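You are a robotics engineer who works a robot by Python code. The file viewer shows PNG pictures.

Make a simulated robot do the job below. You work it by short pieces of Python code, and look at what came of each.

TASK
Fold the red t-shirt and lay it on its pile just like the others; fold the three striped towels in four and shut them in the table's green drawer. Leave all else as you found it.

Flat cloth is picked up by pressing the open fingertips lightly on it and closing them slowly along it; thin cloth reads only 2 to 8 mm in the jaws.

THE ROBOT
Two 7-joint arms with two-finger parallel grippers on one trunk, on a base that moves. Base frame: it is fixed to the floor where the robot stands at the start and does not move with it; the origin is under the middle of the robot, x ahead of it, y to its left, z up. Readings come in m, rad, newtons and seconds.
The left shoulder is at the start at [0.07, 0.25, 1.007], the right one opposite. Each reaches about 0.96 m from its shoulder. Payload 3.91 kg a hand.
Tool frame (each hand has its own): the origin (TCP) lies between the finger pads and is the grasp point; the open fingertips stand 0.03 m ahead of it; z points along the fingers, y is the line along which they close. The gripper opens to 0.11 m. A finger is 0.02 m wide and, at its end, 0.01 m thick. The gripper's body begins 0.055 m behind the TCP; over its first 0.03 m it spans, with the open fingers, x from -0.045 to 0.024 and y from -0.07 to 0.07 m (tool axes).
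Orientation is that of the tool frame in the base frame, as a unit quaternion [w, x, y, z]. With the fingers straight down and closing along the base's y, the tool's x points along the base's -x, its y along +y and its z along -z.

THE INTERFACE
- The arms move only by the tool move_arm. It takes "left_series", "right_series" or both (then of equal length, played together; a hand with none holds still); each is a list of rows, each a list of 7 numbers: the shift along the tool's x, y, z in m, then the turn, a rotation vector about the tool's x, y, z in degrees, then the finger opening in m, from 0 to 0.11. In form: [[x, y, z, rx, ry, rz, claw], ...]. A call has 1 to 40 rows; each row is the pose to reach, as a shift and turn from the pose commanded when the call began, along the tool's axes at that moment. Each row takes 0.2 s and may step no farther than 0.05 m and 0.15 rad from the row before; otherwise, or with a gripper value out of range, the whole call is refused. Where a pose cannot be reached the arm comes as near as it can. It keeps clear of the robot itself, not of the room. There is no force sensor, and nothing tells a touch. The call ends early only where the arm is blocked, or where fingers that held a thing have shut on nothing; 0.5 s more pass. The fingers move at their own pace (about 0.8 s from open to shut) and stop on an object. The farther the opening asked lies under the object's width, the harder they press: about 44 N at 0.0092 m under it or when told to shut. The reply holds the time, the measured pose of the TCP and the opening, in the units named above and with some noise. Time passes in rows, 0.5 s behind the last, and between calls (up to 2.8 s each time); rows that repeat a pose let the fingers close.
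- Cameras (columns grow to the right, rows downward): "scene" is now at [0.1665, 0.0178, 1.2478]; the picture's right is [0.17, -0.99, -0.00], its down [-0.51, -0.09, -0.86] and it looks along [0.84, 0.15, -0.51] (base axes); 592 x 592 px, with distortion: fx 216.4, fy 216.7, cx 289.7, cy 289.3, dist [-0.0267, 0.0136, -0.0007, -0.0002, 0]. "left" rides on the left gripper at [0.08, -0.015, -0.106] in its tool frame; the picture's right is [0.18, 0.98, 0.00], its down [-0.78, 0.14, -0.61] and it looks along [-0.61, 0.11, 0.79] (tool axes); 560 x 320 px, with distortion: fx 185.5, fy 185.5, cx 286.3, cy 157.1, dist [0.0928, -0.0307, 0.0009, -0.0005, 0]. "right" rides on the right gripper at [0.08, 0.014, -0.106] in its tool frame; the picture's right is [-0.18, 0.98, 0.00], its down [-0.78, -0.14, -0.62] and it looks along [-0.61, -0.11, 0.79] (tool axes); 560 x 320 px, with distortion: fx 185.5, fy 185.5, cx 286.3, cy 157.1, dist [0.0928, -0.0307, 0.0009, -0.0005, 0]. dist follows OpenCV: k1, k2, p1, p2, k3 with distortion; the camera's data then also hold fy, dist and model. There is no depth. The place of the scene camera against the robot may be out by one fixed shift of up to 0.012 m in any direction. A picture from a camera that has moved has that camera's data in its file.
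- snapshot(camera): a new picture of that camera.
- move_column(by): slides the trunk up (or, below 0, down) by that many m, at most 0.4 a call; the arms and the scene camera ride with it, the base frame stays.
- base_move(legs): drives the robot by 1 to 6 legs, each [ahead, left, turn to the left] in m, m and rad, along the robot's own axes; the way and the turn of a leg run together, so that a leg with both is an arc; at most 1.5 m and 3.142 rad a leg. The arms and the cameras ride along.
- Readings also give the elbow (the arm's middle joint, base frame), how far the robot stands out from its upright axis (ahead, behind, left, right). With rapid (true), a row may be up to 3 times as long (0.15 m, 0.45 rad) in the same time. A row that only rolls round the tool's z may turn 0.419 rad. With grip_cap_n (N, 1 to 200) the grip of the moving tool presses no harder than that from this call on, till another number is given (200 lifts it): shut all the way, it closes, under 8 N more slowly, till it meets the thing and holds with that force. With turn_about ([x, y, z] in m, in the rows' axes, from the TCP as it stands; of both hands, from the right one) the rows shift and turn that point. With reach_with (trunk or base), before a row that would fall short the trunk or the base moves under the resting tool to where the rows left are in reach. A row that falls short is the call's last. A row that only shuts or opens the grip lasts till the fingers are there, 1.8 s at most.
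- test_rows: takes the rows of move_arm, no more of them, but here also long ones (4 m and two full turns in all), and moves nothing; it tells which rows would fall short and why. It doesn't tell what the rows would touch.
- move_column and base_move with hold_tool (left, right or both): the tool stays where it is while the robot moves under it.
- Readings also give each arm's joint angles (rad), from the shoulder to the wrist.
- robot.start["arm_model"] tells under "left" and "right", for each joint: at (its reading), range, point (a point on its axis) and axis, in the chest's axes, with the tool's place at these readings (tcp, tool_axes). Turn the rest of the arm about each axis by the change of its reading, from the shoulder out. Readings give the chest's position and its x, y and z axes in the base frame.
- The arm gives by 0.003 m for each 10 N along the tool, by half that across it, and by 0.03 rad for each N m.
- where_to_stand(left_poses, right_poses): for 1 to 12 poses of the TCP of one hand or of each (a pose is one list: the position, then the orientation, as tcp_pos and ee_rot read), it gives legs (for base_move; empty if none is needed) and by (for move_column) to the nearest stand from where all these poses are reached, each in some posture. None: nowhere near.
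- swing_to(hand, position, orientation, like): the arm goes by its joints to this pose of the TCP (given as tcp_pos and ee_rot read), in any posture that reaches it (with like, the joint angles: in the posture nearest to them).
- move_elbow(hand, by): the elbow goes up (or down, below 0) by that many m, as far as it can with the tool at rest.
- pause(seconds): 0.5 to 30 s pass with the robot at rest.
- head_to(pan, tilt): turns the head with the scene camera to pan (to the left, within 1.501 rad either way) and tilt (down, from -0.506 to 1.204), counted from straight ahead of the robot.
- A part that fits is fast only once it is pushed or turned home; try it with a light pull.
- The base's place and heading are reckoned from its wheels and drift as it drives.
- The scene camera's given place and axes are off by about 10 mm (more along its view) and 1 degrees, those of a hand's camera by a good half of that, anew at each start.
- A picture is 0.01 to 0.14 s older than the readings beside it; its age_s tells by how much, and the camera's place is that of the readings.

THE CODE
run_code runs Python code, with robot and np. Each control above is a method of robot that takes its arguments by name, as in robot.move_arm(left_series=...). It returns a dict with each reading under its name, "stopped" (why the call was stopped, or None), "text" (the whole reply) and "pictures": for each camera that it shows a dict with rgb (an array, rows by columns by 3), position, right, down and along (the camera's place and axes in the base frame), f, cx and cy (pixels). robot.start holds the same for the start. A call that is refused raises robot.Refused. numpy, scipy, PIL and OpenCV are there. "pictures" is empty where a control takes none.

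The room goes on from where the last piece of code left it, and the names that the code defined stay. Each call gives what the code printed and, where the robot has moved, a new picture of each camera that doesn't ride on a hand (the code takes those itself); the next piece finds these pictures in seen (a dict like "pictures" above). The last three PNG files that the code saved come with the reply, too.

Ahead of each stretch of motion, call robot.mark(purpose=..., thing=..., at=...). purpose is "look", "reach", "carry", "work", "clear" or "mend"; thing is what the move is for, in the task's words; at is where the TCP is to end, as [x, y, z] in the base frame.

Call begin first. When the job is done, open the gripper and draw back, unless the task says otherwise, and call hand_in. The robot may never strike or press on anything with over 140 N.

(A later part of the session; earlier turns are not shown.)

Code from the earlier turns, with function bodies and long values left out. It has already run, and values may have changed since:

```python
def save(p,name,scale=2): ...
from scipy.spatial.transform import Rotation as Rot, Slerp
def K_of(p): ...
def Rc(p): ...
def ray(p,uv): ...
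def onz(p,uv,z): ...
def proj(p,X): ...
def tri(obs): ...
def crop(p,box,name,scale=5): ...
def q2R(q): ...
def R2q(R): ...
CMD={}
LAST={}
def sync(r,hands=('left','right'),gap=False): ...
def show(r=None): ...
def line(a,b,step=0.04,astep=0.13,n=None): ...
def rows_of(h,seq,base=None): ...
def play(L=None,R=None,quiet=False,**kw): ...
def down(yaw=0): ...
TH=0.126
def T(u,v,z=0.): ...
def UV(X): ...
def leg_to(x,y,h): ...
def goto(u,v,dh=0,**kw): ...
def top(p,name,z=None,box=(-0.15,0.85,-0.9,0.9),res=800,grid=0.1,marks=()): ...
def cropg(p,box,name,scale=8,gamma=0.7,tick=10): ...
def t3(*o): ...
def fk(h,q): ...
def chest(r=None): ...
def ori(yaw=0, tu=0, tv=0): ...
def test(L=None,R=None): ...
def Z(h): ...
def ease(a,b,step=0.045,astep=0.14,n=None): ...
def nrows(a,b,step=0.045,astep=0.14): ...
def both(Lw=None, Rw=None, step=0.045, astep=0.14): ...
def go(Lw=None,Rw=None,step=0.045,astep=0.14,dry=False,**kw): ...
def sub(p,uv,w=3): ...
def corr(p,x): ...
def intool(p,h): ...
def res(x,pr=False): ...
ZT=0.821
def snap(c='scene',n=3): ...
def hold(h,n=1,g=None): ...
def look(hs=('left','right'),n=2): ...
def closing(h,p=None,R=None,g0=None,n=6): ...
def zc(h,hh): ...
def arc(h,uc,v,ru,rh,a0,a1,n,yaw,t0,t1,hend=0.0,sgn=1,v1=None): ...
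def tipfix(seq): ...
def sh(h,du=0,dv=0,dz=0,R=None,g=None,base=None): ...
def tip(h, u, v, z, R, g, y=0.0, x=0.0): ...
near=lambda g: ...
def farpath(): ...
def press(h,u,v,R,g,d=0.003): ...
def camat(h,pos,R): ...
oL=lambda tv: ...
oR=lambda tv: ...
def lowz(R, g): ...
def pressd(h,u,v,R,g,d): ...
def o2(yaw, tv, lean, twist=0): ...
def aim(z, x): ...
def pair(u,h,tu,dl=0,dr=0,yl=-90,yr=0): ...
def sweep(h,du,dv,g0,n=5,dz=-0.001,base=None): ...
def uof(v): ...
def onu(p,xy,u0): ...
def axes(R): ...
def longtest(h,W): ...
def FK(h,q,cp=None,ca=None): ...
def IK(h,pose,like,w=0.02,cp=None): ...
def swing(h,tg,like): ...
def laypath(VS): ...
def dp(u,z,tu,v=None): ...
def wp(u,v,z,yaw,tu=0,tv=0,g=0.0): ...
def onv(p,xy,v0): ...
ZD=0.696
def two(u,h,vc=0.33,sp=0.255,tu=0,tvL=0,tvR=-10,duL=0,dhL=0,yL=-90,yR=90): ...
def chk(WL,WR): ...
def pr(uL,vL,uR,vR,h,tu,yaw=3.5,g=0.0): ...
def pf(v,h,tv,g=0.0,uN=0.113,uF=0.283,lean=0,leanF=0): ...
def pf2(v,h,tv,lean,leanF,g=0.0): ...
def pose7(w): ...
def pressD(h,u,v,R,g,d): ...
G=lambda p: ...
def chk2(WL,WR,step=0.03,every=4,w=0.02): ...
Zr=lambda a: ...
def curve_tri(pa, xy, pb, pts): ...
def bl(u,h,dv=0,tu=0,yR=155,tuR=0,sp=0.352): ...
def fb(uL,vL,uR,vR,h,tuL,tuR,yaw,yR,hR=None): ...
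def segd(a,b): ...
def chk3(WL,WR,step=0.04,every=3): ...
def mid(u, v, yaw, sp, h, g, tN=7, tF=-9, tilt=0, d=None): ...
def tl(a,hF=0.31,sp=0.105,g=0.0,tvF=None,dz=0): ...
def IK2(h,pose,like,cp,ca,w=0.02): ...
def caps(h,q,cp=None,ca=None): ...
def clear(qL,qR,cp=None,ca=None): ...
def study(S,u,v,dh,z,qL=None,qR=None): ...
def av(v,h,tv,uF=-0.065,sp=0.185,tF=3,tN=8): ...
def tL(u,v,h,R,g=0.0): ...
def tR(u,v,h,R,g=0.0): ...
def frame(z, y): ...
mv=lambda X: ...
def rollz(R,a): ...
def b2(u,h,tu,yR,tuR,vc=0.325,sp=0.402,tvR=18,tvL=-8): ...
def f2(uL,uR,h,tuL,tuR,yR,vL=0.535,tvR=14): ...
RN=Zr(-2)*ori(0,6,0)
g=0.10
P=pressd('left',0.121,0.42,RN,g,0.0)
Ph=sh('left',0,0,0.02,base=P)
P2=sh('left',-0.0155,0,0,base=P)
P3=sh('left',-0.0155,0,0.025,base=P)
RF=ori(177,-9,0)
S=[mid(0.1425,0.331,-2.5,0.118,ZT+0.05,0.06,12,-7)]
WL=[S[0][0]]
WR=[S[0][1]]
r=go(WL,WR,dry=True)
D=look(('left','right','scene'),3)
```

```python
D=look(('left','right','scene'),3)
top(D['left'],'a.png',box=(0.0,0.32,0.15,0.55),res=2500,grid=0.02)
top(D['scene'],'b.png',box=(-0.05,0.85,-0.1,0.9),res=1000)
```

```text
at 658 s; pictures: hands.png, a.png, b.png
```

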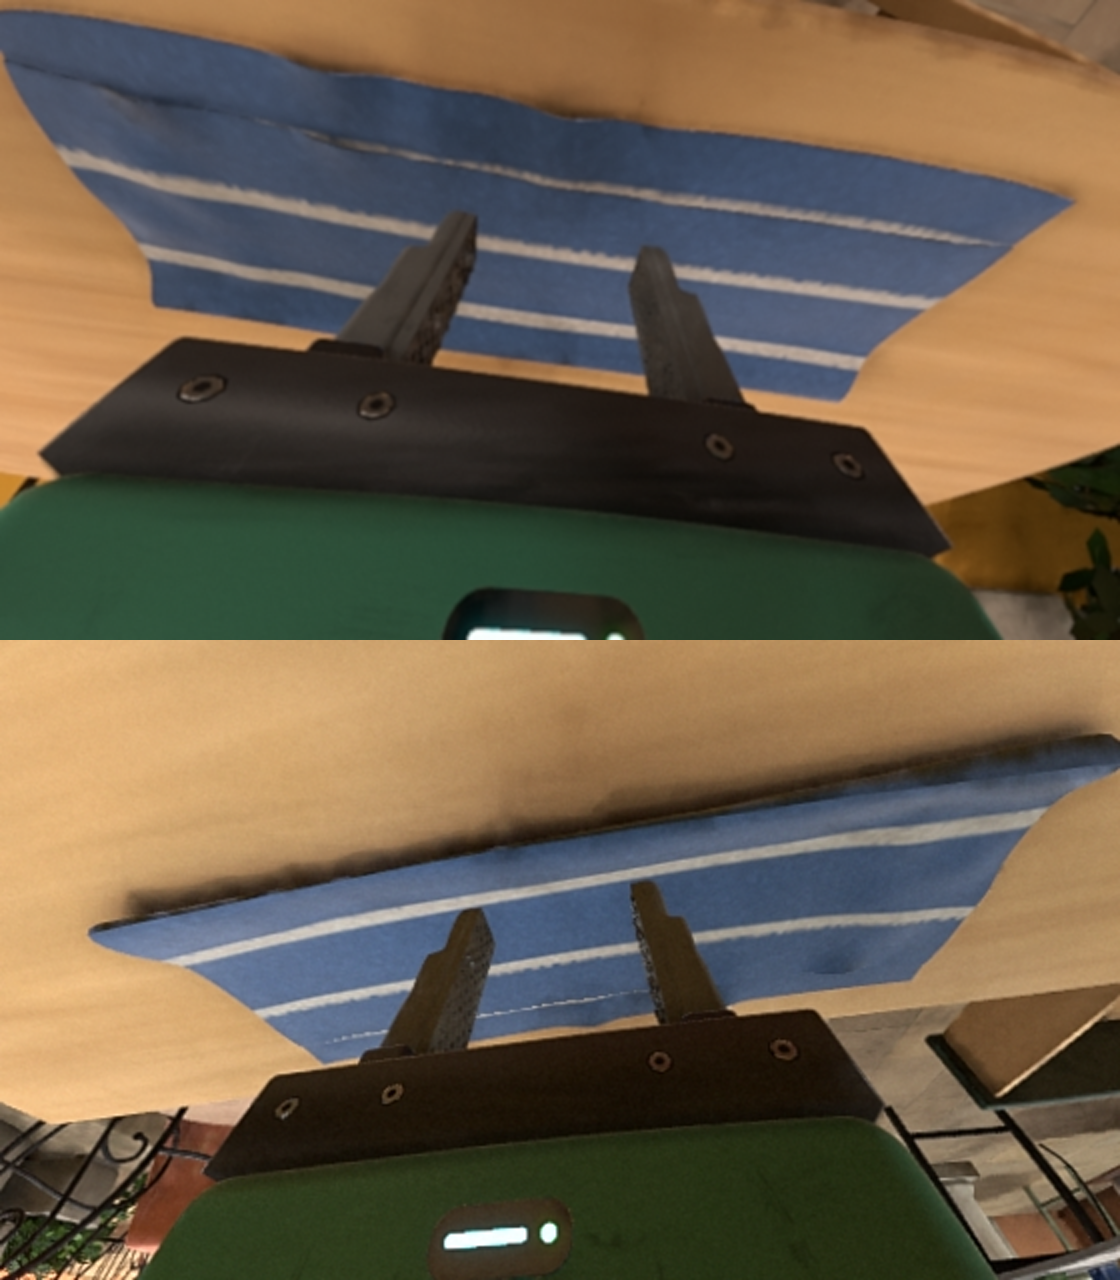

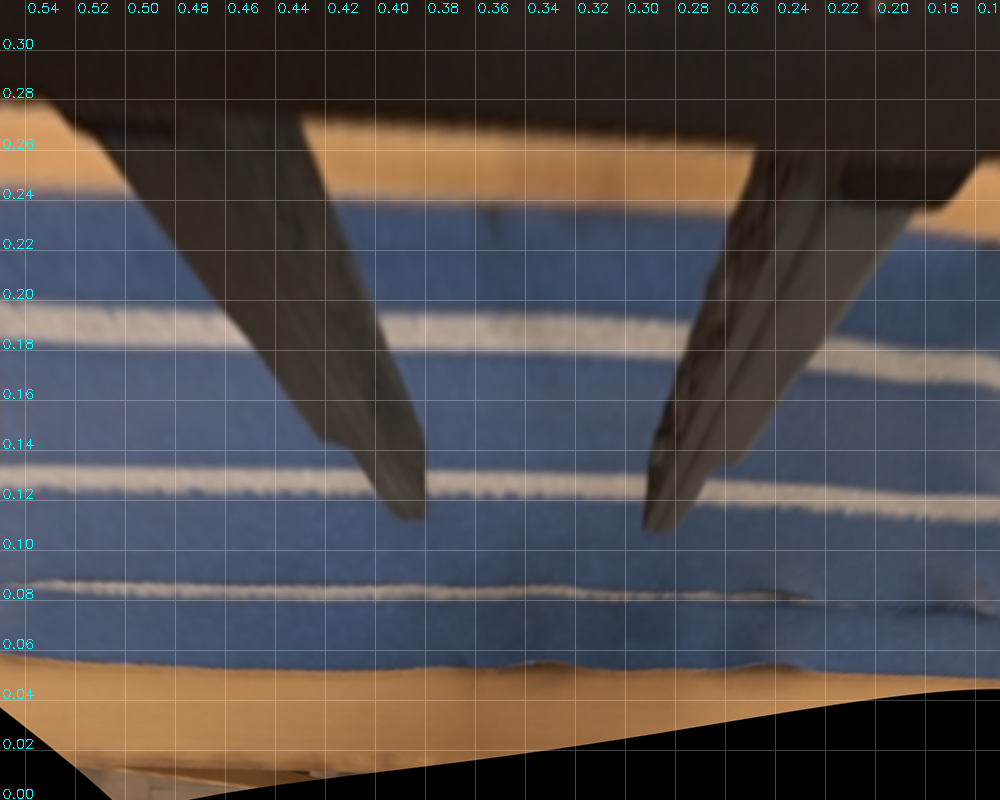

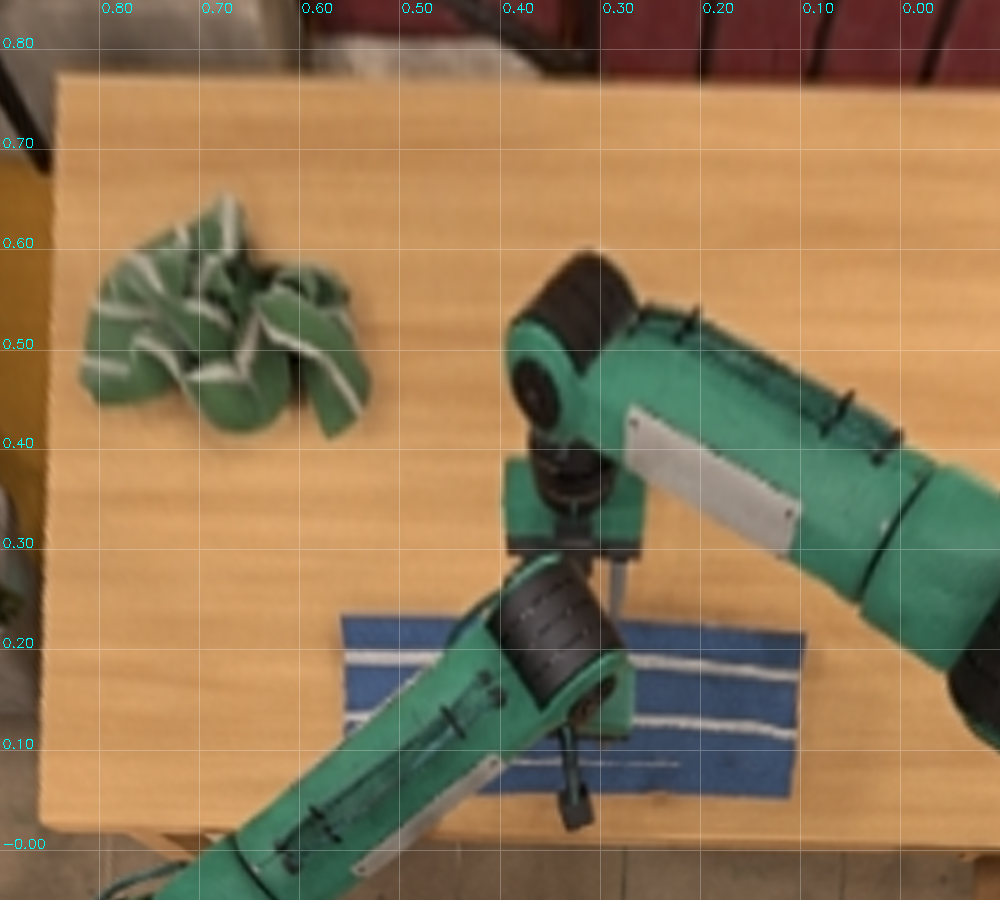

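```python
P=mid(0.1395,0.336,-2.5,0.118,0,0.062,12,-7,d=0.002)
print([UV(p[0]+p[1].apply([0,0,0.03])) for p in P])
robot.mark(purpose='reach',thing='blue striped towel',at=[float(x) for x in P[0][0]])
Pa=mid(0.1395,0.336,-2.5,0.118,0,0.062,12,-7,d=-0.010)
r=go([Pa[0],P[0]],[Pa[1],P[1]],step=[0.04,0.007])
D=look(('left','right'),2)
```

```text
[array([0.0806, 0.3386, 0.8201]), array([0.1984, 0.3334, 0.8222])]
left [0.7582 0.5408 0.8504] cmd [0.7595 0.5405 0.8494] gap 0.0617 roterr 0.1 elbow [0.4631, 0.806, 1.0201] q [0.333, 0.204, -0.955, 1.639, 0.222, -1.538, 0.908]
right [0.8867 0.5513 0.8582] cmd [0.8869 0.551  0.852 ] gap 0.0623 roterr 0.4 elbow [0.7029, 0.2569, 1.1411] q [0.887, 0.072, -1.304, 0.981, 0.986, -1.421, -2.236]
t 659.9 base [0.2919, 0.4698, 0.117] chest [0.2943, 0.469, 1.3894] stopped None
at 660 s; pictures: scene, hands.png
```

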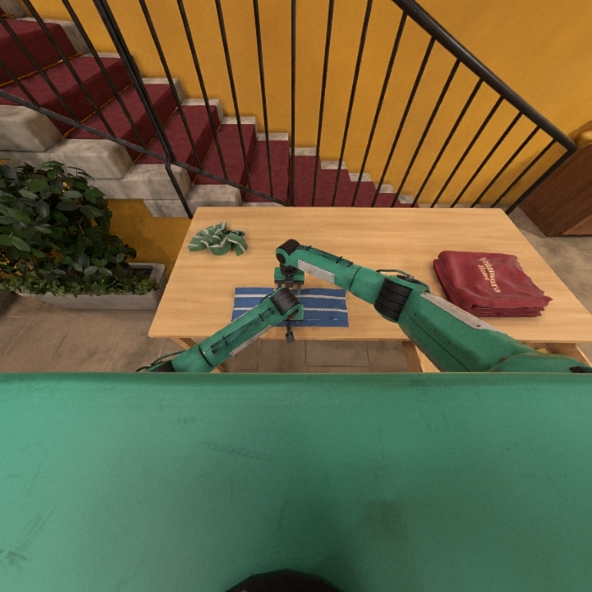

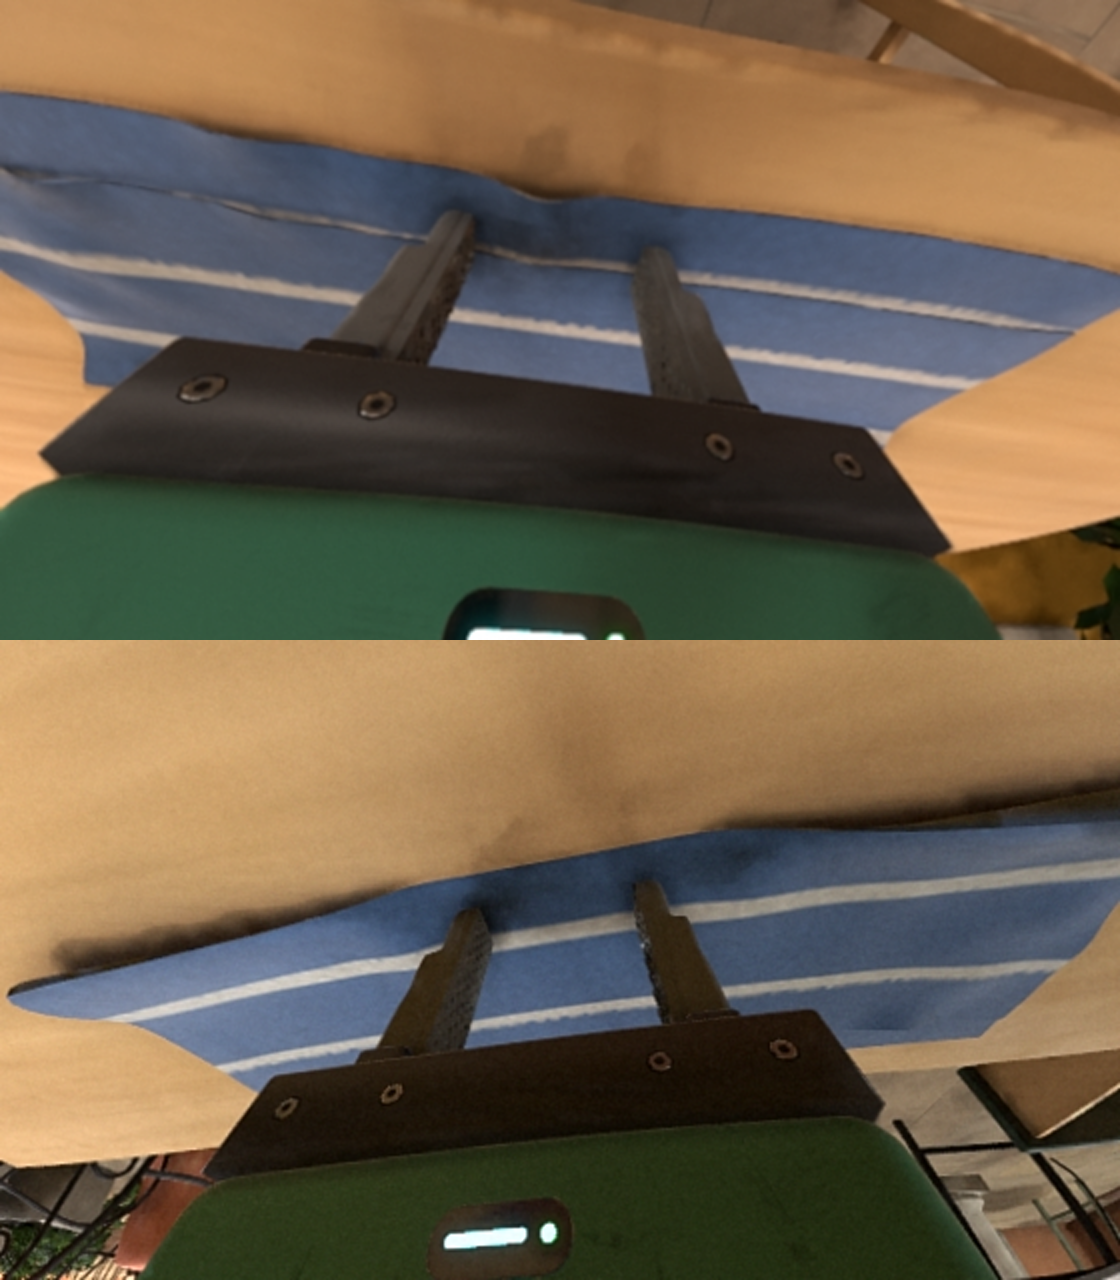

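```python
robot.mark(purpose='work',thing='blue striped towel',at=[float(x) for x in P[0][0]])
pl=sh('left',dz=-0.002); pr_=sh('right',dz=0.002)
r=play([pl]+closing('left',pl[0],n=8),[pr_]+closing('right',pr_[0],n=8))
D=look(('left','right'),2)
```

```text
!! time_s: 662.7
left_tcp_pos: [0.7593, 0.5404, 0.85]
left_ee_rot: [0.104, -0.04, 0.994, 0.006]
left_finger_gap: 0.0081
left_joint angles: [0.333, 0.202, -0.956, 1.641, 0.216, -1.541, 0.911]
left_elbow: [0.463, 0.8049, 1.0199]
right_tcp_pos: [0.8874, 0.5515, 0.8584]
right_ee_rot: [0.002, 0.997, 0.044, -0.056]
right_finger_gap: 0.0068
right_joint angles: [0.887, 0.075, -1.304, 0.991, 0.981, -1.421, -2.229]
right_elbow: [0.703, 0.2551, 1.14]
left joints allow a turn about the tool's z of: [5.061, -1.745]
right joints allow a turn about the tool's z of: [5.061, -0.698]
trunk travel left (down, up): [-0.825, 0.115]
robot x, y, heading: [0.2919, 0.4698, 0.117]
stands out: [0.72, 0.29, 0.39, 0.34]
chest position: [0.2961, 0.4693, 1.389]
chest axes: [[0.9929, 0.1191, -0.0033], [-0.1191, 0.9929, -0.0001], [0.0033, 0.0005, 1.0]]
head pan, tilt: [0.002, 1.002]
stopped in row 8 (right hand): the held thing left the tool; the commanded pose is now the measured one
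left [0.7593 0.5404 0.85  ] cmd [0.7593 0.5404 0.85  ] gap 0.0081 roterr 0.0 elbow [0.463, 0.8049, 1.0199] q [0.333, 0.202, -0.956, 1.641, 0.216, -1.541, 0.911]
right [0.8874 0.5515 0.8584] cmd [0.8874 0.5515 0.8584] gap 0.0068 roterr 0.0 elbow [0.703, 0.2551, 1.14] q [0.887, 0.075, -1.304, 0.991, 0.981, -1.421, -2.229]
t 662.7 base [0.2919, 0.4698, 0.117] chest [0.2961, 0.4693, 1.389] stopped stopped in row 8 (right hand): the held thing left the tool; the commanded pose is now the measured one
at 663 s; pictures: scene, hands.png
```

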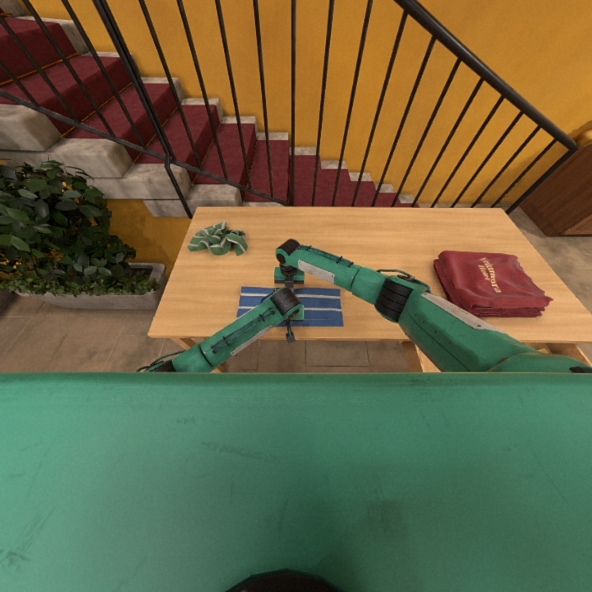

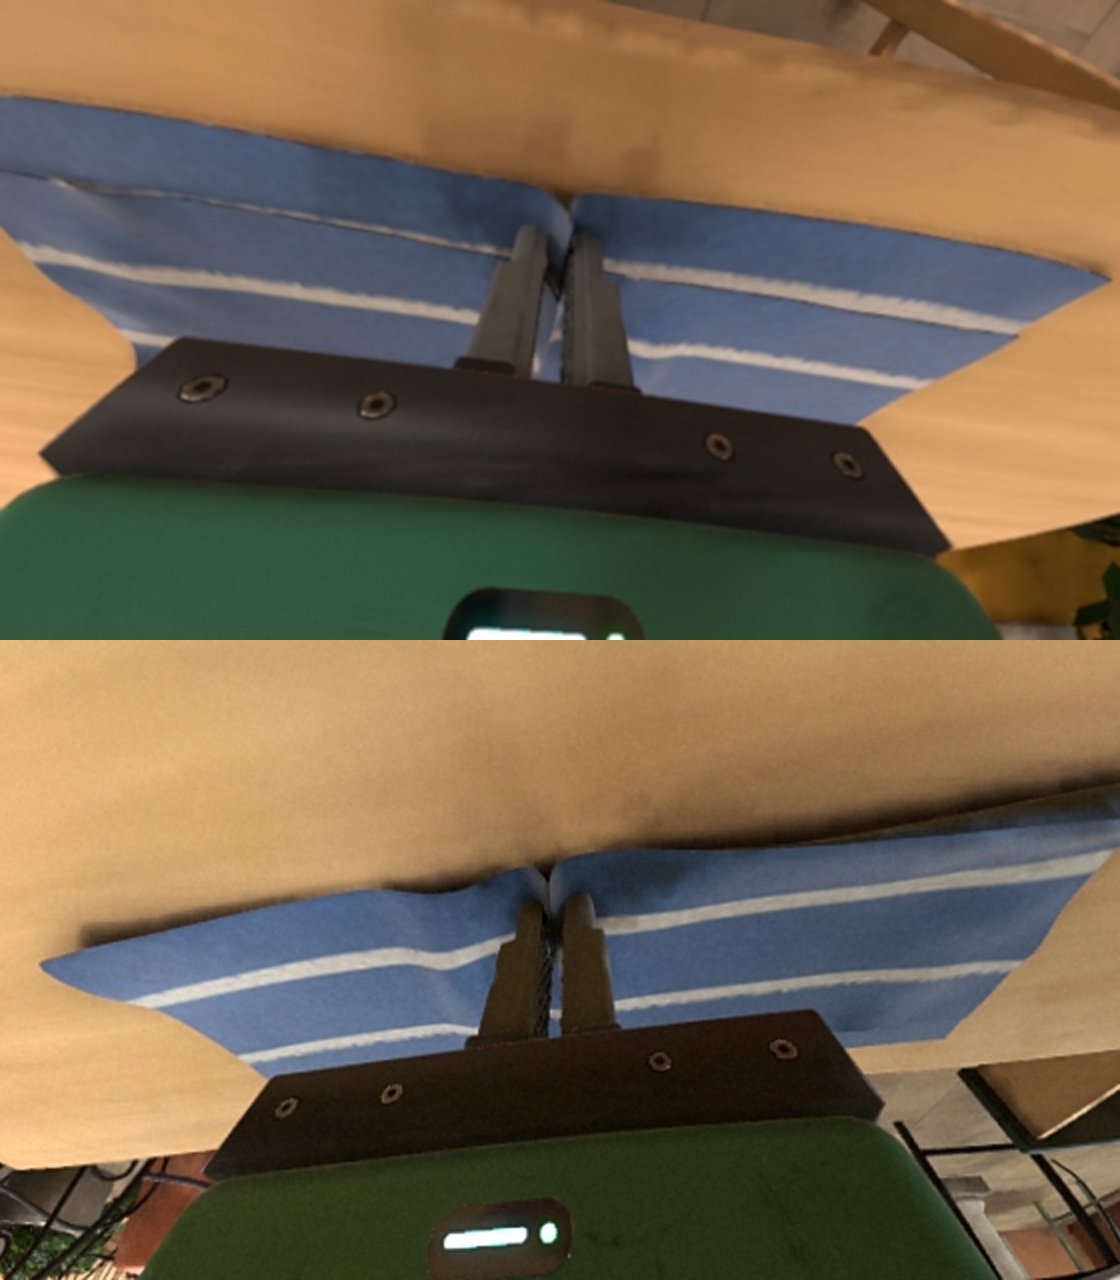

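```python
print(CMD['left'][2],CMD['right'][2])
pl=sh('left',dz=-0.0005,g=0.0); pr_=sh('right',dz=-0.0005,g=0.0)
r=play([pl]*2,[pr_]*2)
D=look(('left','right'),2)
cropg(D['left'],(230,70,330,200),'a.png',scale=7)
cropg(D['right'],(225,90,325,210),'b.png',scale=7)
```

```text
0.0 0.0
left [0.759  0.5404 0.85  ] cmd [0.7593 0.5404 0.8495] gap 0.0034 roterr 0.0 elbow [0.4621, 0.805, 1.02] q [0.332, 0.202, -0.956, 1.641, 0.216, -1.541, 0.911]
right [0.8874 0.5516 0.8584] cmd [0.8874 0.5515 0.8579] gap 0.004 roterr 0.2 elbow [0.7031, 0.2548, 1.1411] q [0.887, 0.075, -1.304, 0.991, 0.981, -1.421, -2.231]
t 663.5 base [0.2919, 0.4698, 0.117] chest [0.296, 0.4694, 1.3892] stopped None
at 664 s; pictures: scene, hands.png, a.png, b.png
```

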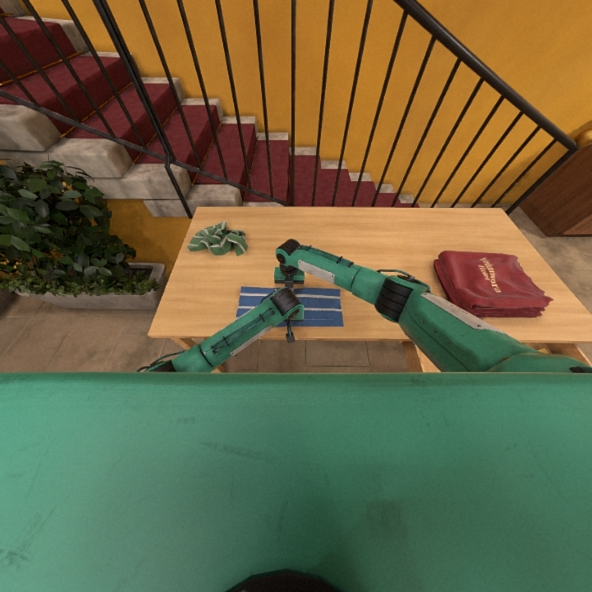

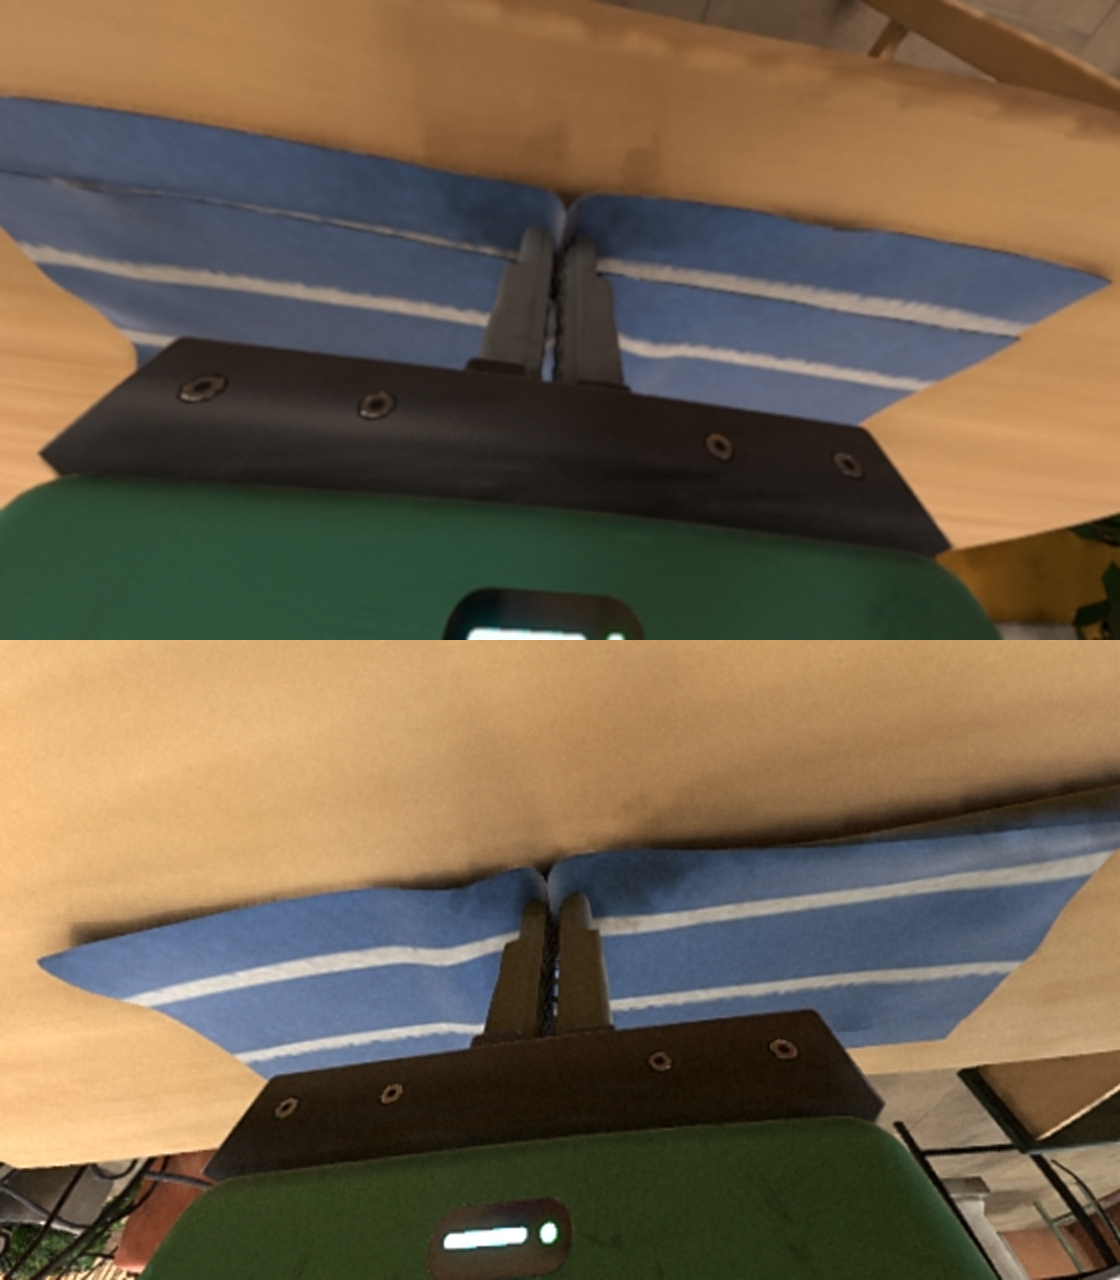

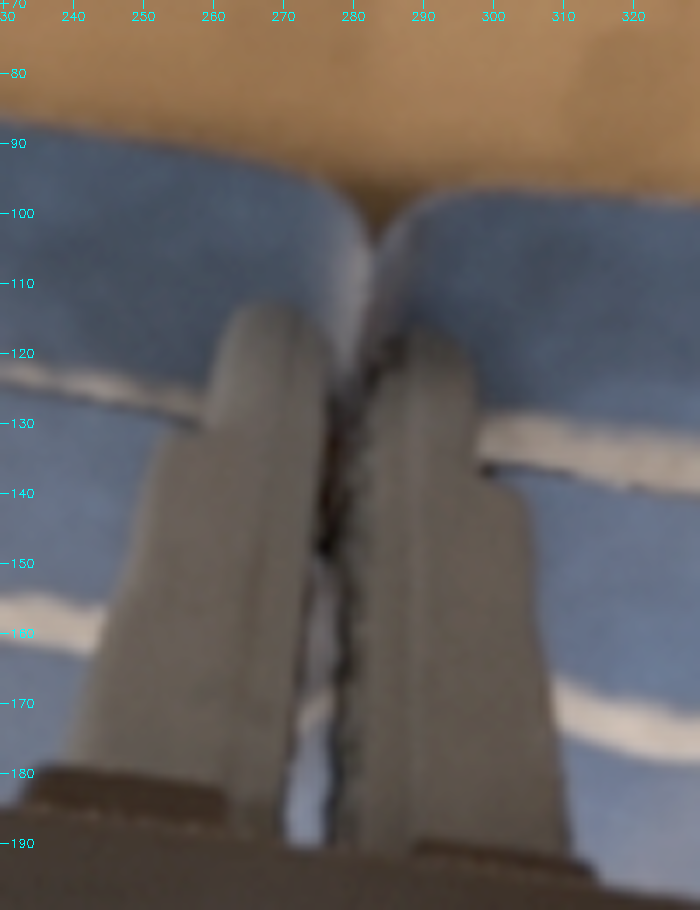

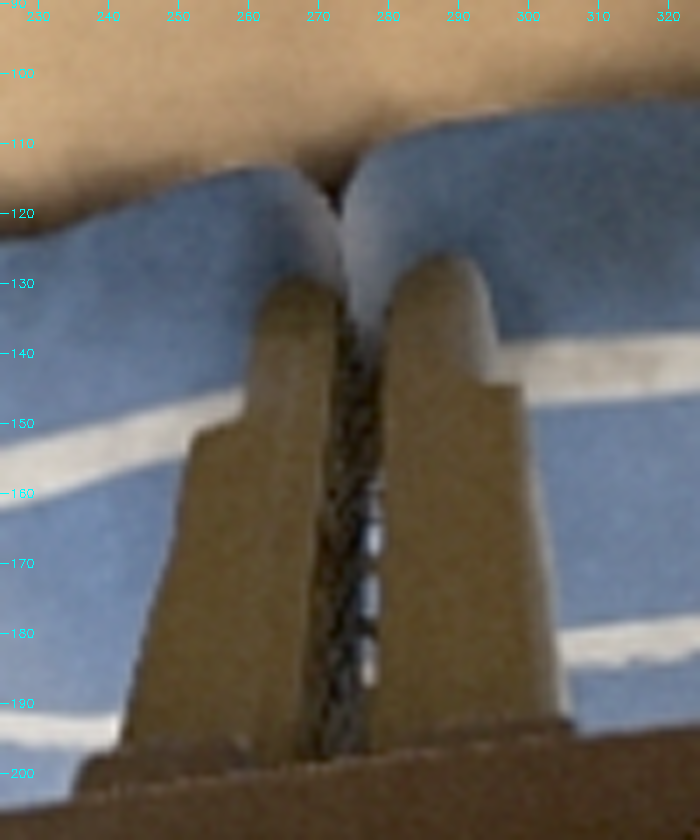

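```python
def mp(u,v,yaw,h,tilt=0,sp=0.118,g=0.0,tN=12,tF=-7): return mid(u,v,yaw,sp,h,g,tN,tF,tilt)
W=[mp(0.1395,0.336,-2.5,ZT+h) for h in (0.02,0.07)]
robot.mark(purpose='work',thing='blue striped towel',at=[float(x) for x in mp(0.1395,0.336,-2.5,ZT+0.26)[0][0]])
r=go([w[0] for w in W],[w[1] for w in W],step=[0.012,0.02])
D=look(('left','right'),2)
```

```text
left [0.7585 0.5407 0.9198] cmd [0.7595 0.5405 0.9203] gap 0.0034 roterr 0.2 elbow [0.476, 0.806, 1.0249] q [0.367, 0.199, -0.92, 1.792, 0.248, -1.721, 0.915]
right [0.8868 0.5509 0.9236] cmd [0.8869 0.551  0.9238] gap 0.004 roterr 0.1 elbow [0.717, 0.236, 1.1579] q [0.935, 0.127, -1.265, 1.155, 1.016, -1.552, -2.15]
t 665.1 base [0.2919, 0.4698, 0.117] chest [0.2966, 0.4696, 1.3892] stopped None
at 665 s; pictures: scene, hands.png
```

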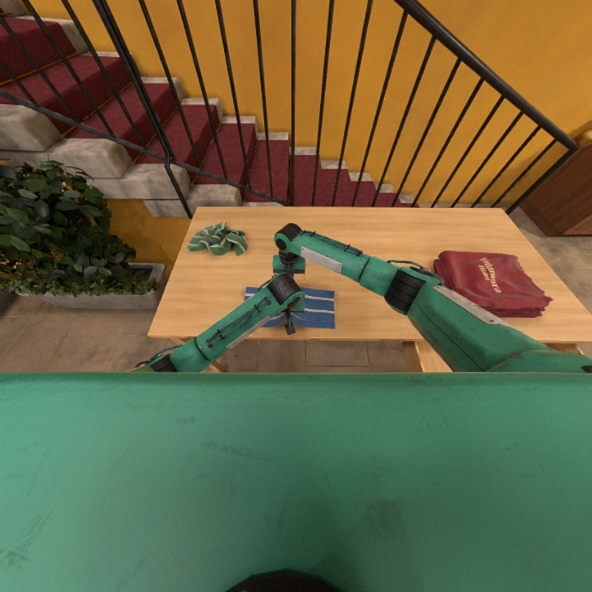

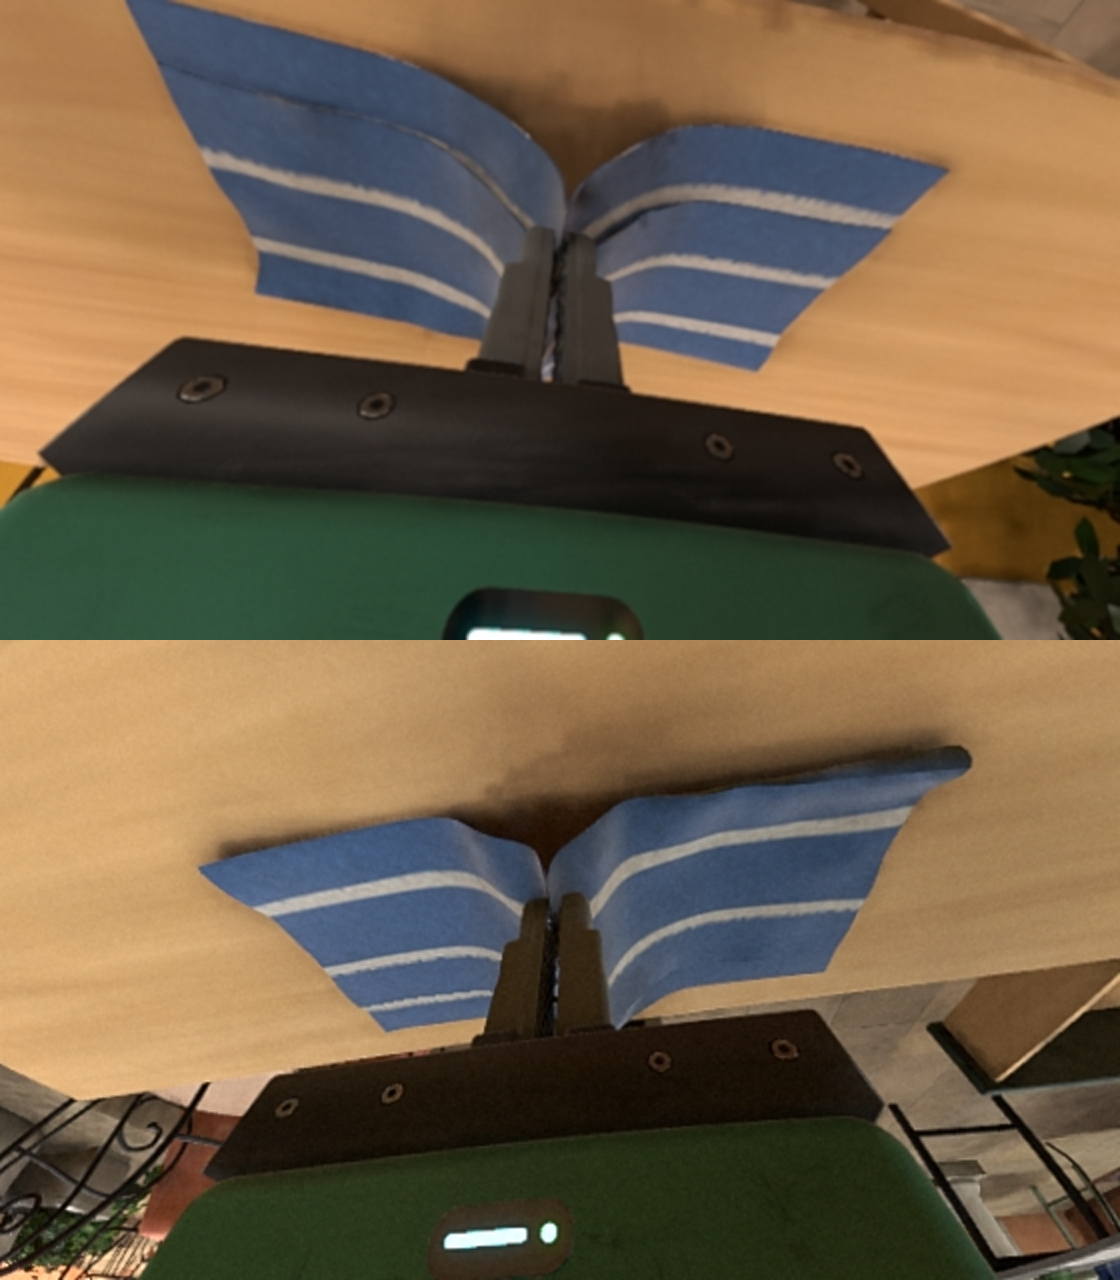

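```python
W=[mp(0.1395,0.336,-2.5,ZT+0.22),mp(0.1395,0.336,-2.5,ZT+0.255)]+[mp(0.1395-0.04*k,0.336,-2.5-87.5*k,ZT+0.265) for k in (0.25,0.5,0.75,1)]
chk3([w[0] for w in W],[w[1] for w in W])
print(go([w[0] for w in W],[w[1] for w in W],dry=True)['text'])
for tl in (10,):
    p=mp(-0.25,-0.385,-90,ZD+0.03,tilt=tl)
    print(tl,[ (Rot.from_euler('z',-TH)*q[1]).apply([0,0,1]).round(3) for q in p])
```

```text
2 [ 0.5   0.17 -0.88  1.96  0.36 -1.99  0.96] 0.0 [ 1.04  0.17 -1.2   1.32  1.1  -1.74 -2.06] 0.0 (0.045, 'wrist', 'wrist')
5 [ 0.85  0.32 -1.08  2.05  0.79 -1.95  1.17] 0.0 [ 1.1   0.19 -1.12  1.43  1.17 -1.86 -1.88] 0.0 (0.038, 'wrist', 'wrist')
8 [ 0.88  0.43 -1.08  2.1   0.91 -1.85  0.81] 0.0 [ 1.04  0.26 -1.04  1.56  1.15 -1.89 -1.48] 0.0 (0.044, 'wrist', 'wrist')
11 [ 0.91  0.51 -1.09  2.09  1.03 -1.74  0.4 ] 0.0 [ 0.95  0.31 -0.97  1.7   1.11 -1.91 -1.08] 0.0 (0.05, 'back', 'back')
14 [ 0.95  0.56 -1.09  2.04  1.15 -1.68 -0.02] 0.0 [ 0.86  0.33 -0.91  1.85  1.04 -1.95 -0.67] 0.0 (0.05, 'back', 'back')
16 [ 0.98  0.56 -1.11  1.98  1.22 -1.66 -0.31] 0.0 [ 0.8   0.33 -0.87  1.94  0.99 -1.98 -0.39] 0.0 (0.052, 'back', 'back')
worst (0.038, 'wrist', 'wrist')
every row is in reach
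every row is in reach
10 [array([ 0.17 , -0.208, -0.963]), array([ 0.172,  0.122, -0.977])]
at 665 s; pictures: scene
```

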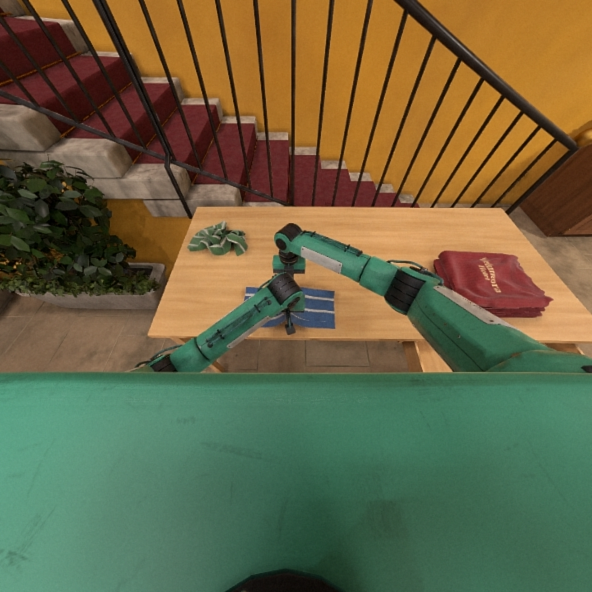

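```python
robot.mark(purpose='work',thing='blue striped towel',at=[float(x) for x in W[-1][0][0]])
r=go([w[0] for w in W],[w[1] for w in W],step=[0.025,0.02,0.03,0.03,0.03,0.03],astep=0.11)
D=look(('left','right','scene'),2)
cropg(D['scene'],(200,180,400,380),'a.png',scale=5)
```

```text
left [0.7753 0.6055 1.1153] cmd [0.7766 0.6056 1.1153] gap 0.0032 roterr 0.2 elbow [0.609, 0.9761, 1.2459] q [1.115, 0.616, -1.269, 2.004, 1.293, -1.538, -0.26]
right [0.7925 0.4779 1.1183] cmd [0.7927 0.4787 1.1188] gap 0.0039 roterr 0.1 elbow [0.722, 0.1061, 1.2009] q [1.007, 0.459, -1.131, 1.95, 1.176, -1.772, -0.26]
t 670.4 base [0.2919, 0.4698, 0.117] chest [0.2969, 0.4693, 1.3892] stopped None
at 672 s; pictures: scene, hands.png, a.png
```

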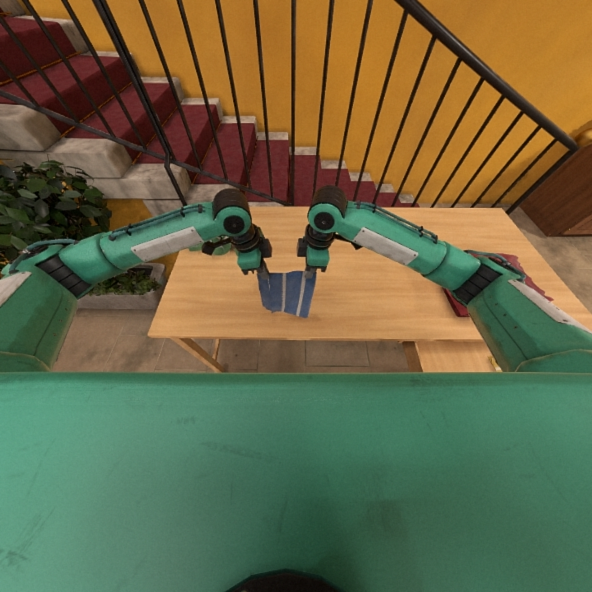

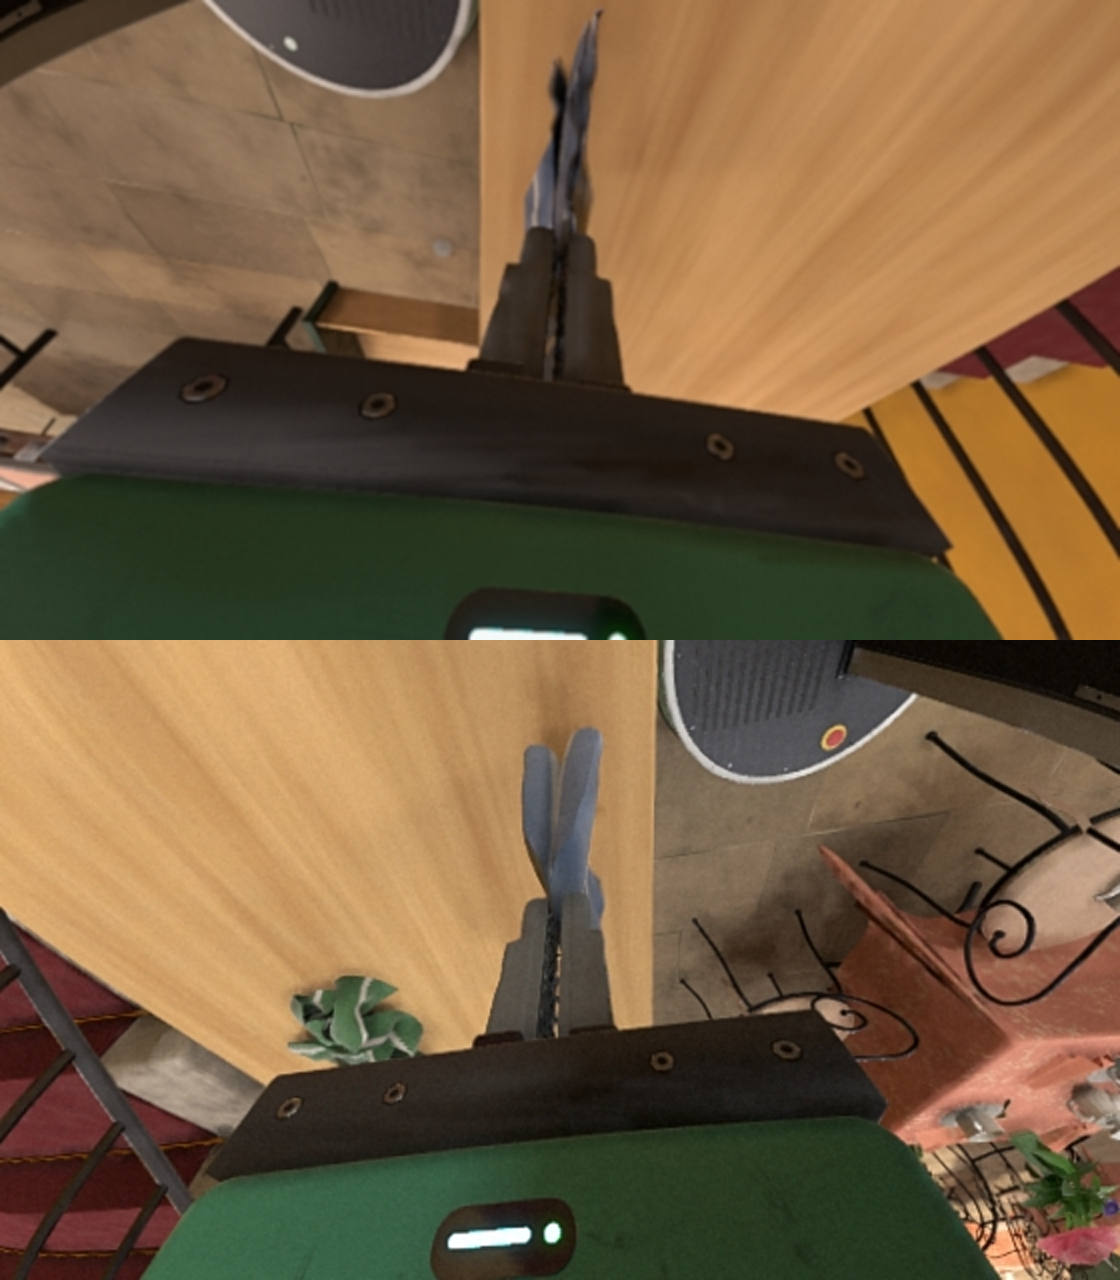

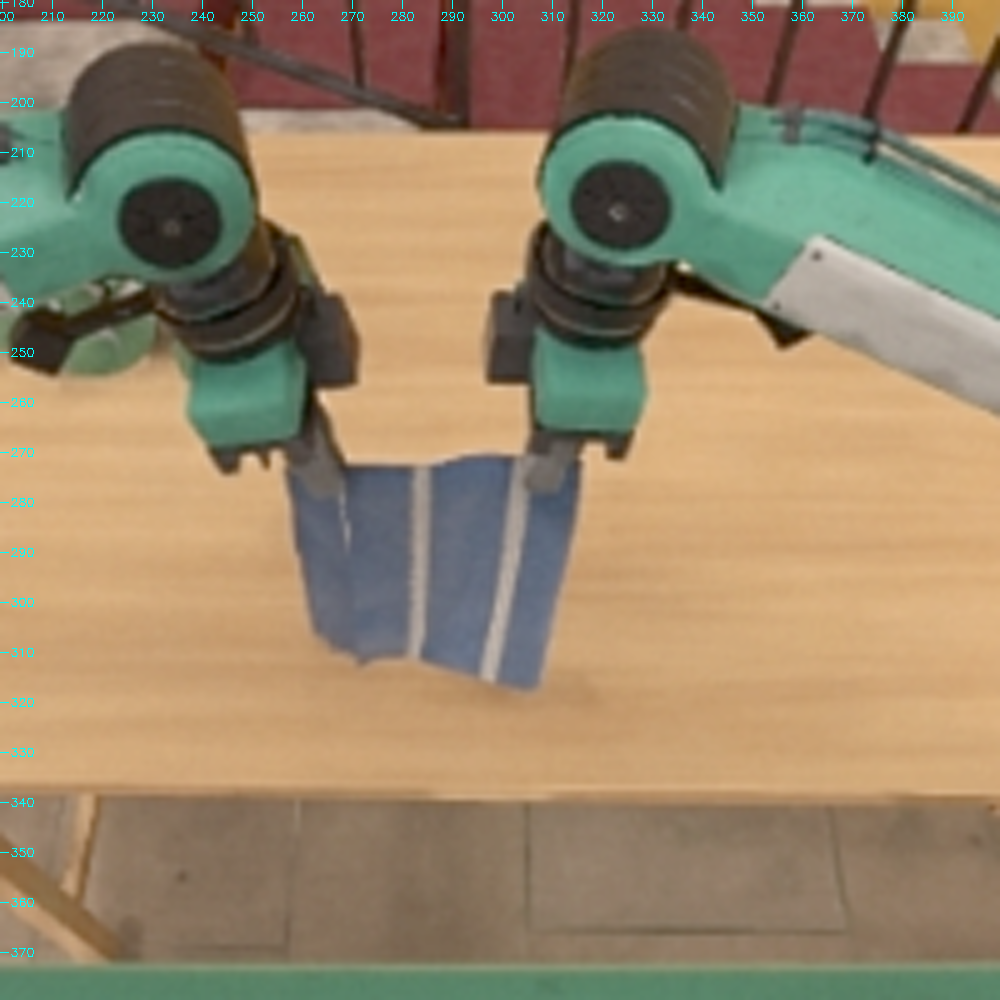

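```python
for nm,xy in (('white',(220.5,123.5)),('leg1',(149,155)),('leg2',(26,166))):
    print(nm,UV(onz(D['left'],xy,0.0)).round(3)) if True else None
BL=D
path=[(-0.03,0.245,0),(-0.03,0.205,0),(-0.12,0.175,3),(-0.18,0.14,6),(-0.225,0.09,9),(-0.255,0.03,12)]
S=[mp(u,-0.39,-90,ZD+h,tilt=t) for u,h,t in path]
for bu,bv,cz in ((-0.62,-0.28,1.389),(-0.62,-0.28,1.25)):
    print(bu,bv,cz); study(S,bu,bv,0,cz,np.array(LAST['left_joint angles']),np.array(LAST['right_joint angles']))
```

```text
white [[-0.314 -0.618  0.   ]]
leg1 [[-1.044 -1.2    0.   ]]
leg2 [[-2.434 -1.71   0.   ]]
-0.62 -0.28 1.389
[ 1.03  0.21 -1.4   1.34  1.15 -1.32 -0.48] 0.0 [ 0.88  0.61 -1.17  1.57  1.11 -1.45 -0.72] 0.0 (0.052, 'back', 'back')
[ 0.99  0.19 -1.42  1.27  1.13 -1.25 -0.52] 0.0 [ 0.85  0.59 -1.19  1.5   1.08 -1.39 -0.76] 0.0 (0.052, 'back', 'back')
[ 0.88  0.28 -1.49  1.54  0.92 -1.23 -0.3 ] 0.0 [ 0.7   0.7  -1.22  1.77  0.92 -1.31 -0.59] 0.0 (0.052, 'back', 'back')
[ 0.78  0.3  -1.55  1.65  0.73 -1.21 -0.16] 0.0 [ 0.57  0.75 -1.27  1.88  0.74 -1.23 -0.48] 0.0 (0.052, 'back', 'back')
[ 0.68  0.3  -1.62  1.65  0.54 -1.15 -0.08] 0.0 [ 0.45  0.76 -1.31  1.88  0.55 -1.12 -0.4 ] 0.0 (0.052, 'back', 'back')
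[ 0.58  0.28 -1.67  1.55  0.37 -1.05 -0.02] 0.0 [ 0.34  0.73 -1.34  1.78  0.36 -0.99 -0.34] 0.0 (0.052, 'back', 'back')
-0.62 -0.28 1.25
[ 1.2   0.24 -1.31  1.5   1.27 -1.51 -0.38] 0.0 [ 1.03  0.64 -1.05  1.72  1.24 -1.69 -0.64] 0.0 (0.052, 'back', 'back')
[ 1.15  0.24 -1.34  1.47  1.24 -1.46 -0.41] 0.0 [ 0.98  0.64 -1.08  1.69  1.2  -1.63 -0.66] 0.0 (0.052, 'back', 'back')
[ 1.05  0.31 -1.4   1.76  1.08 -1.44 -0.19] 0.0 [ 0.84  0.76 -1.11  1.99  1.09 -1.56 -0.5 ] 0.0 (0.052, 'back', 'back')
[ 0.96  0.33 -1.48  1.91  0.9  -1.43 -0.05] 0.0 [ 0.71  0.83 -1.16  2.14  0.92 -1.49 -0.4 ] 0.0 (0.052, 'back', 'back')
[ 0.87  0.34 -1.58  1.95  0.7  -1.39  0.03] 0.0 [ 0.58  0.86 -1.23  2.19  0.71 -1.39 -0.34] 0.0 (0.052, 'back', 'back')
[ 0.77  0.33 -1.67  1.91  0.51 -1.32  0.08] 0.0 [ 0.46  0.86 -1.3   2.15  0.49 -1.26 -0.29] 0.0 (0.052, 'back', 'back')
at 672 s; pictures: none, as the robot has not moved
```

```python
robot.mark(purpose='carry',thing='blue striped towel',at=[float(x) for x in mp(-0.255,-0.39,-90,ZD+0.03,tilt=12)[0][0]])
r=goto(-0.64,-0.28)
show()
D=look(('left','right','scene'),2)
top(D['scene'],'a.png',z=ZD,box=(-0.4,0.15,-0.85,-0.05),res=1200,grid=0.05)
```

```text
base uv [-0.6469 -0.284   0.    ] -0.020000000000000004
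left [ 0.6086 -0.0352  1.1151] cmd [ 0.6086 -0.0352  1.1151] gap 0.0032 roterr 0.0 elbow [0.447, 0.3369, 1.246] q [1.114, 0.616, -1.271, 2.004, 1.292, -1.538, -0.257]
right [ 0.6248 -0.1626  1.1181] cmd [ 0.6248 -0.1626  1.1181] gap 0.0039 roterr 0.0 elbow [0.55, -0.533, 1.201] q [1.007, 0.459, -1.131, 1.95, 1.178, -1.77, -0.262]
t 675.8 base [0.1222, -0.168, 0.106] chest [0.129, -0.1657, 1.3888] stopped None
at 677 s; pictures: scene, hands.png, a.png
```

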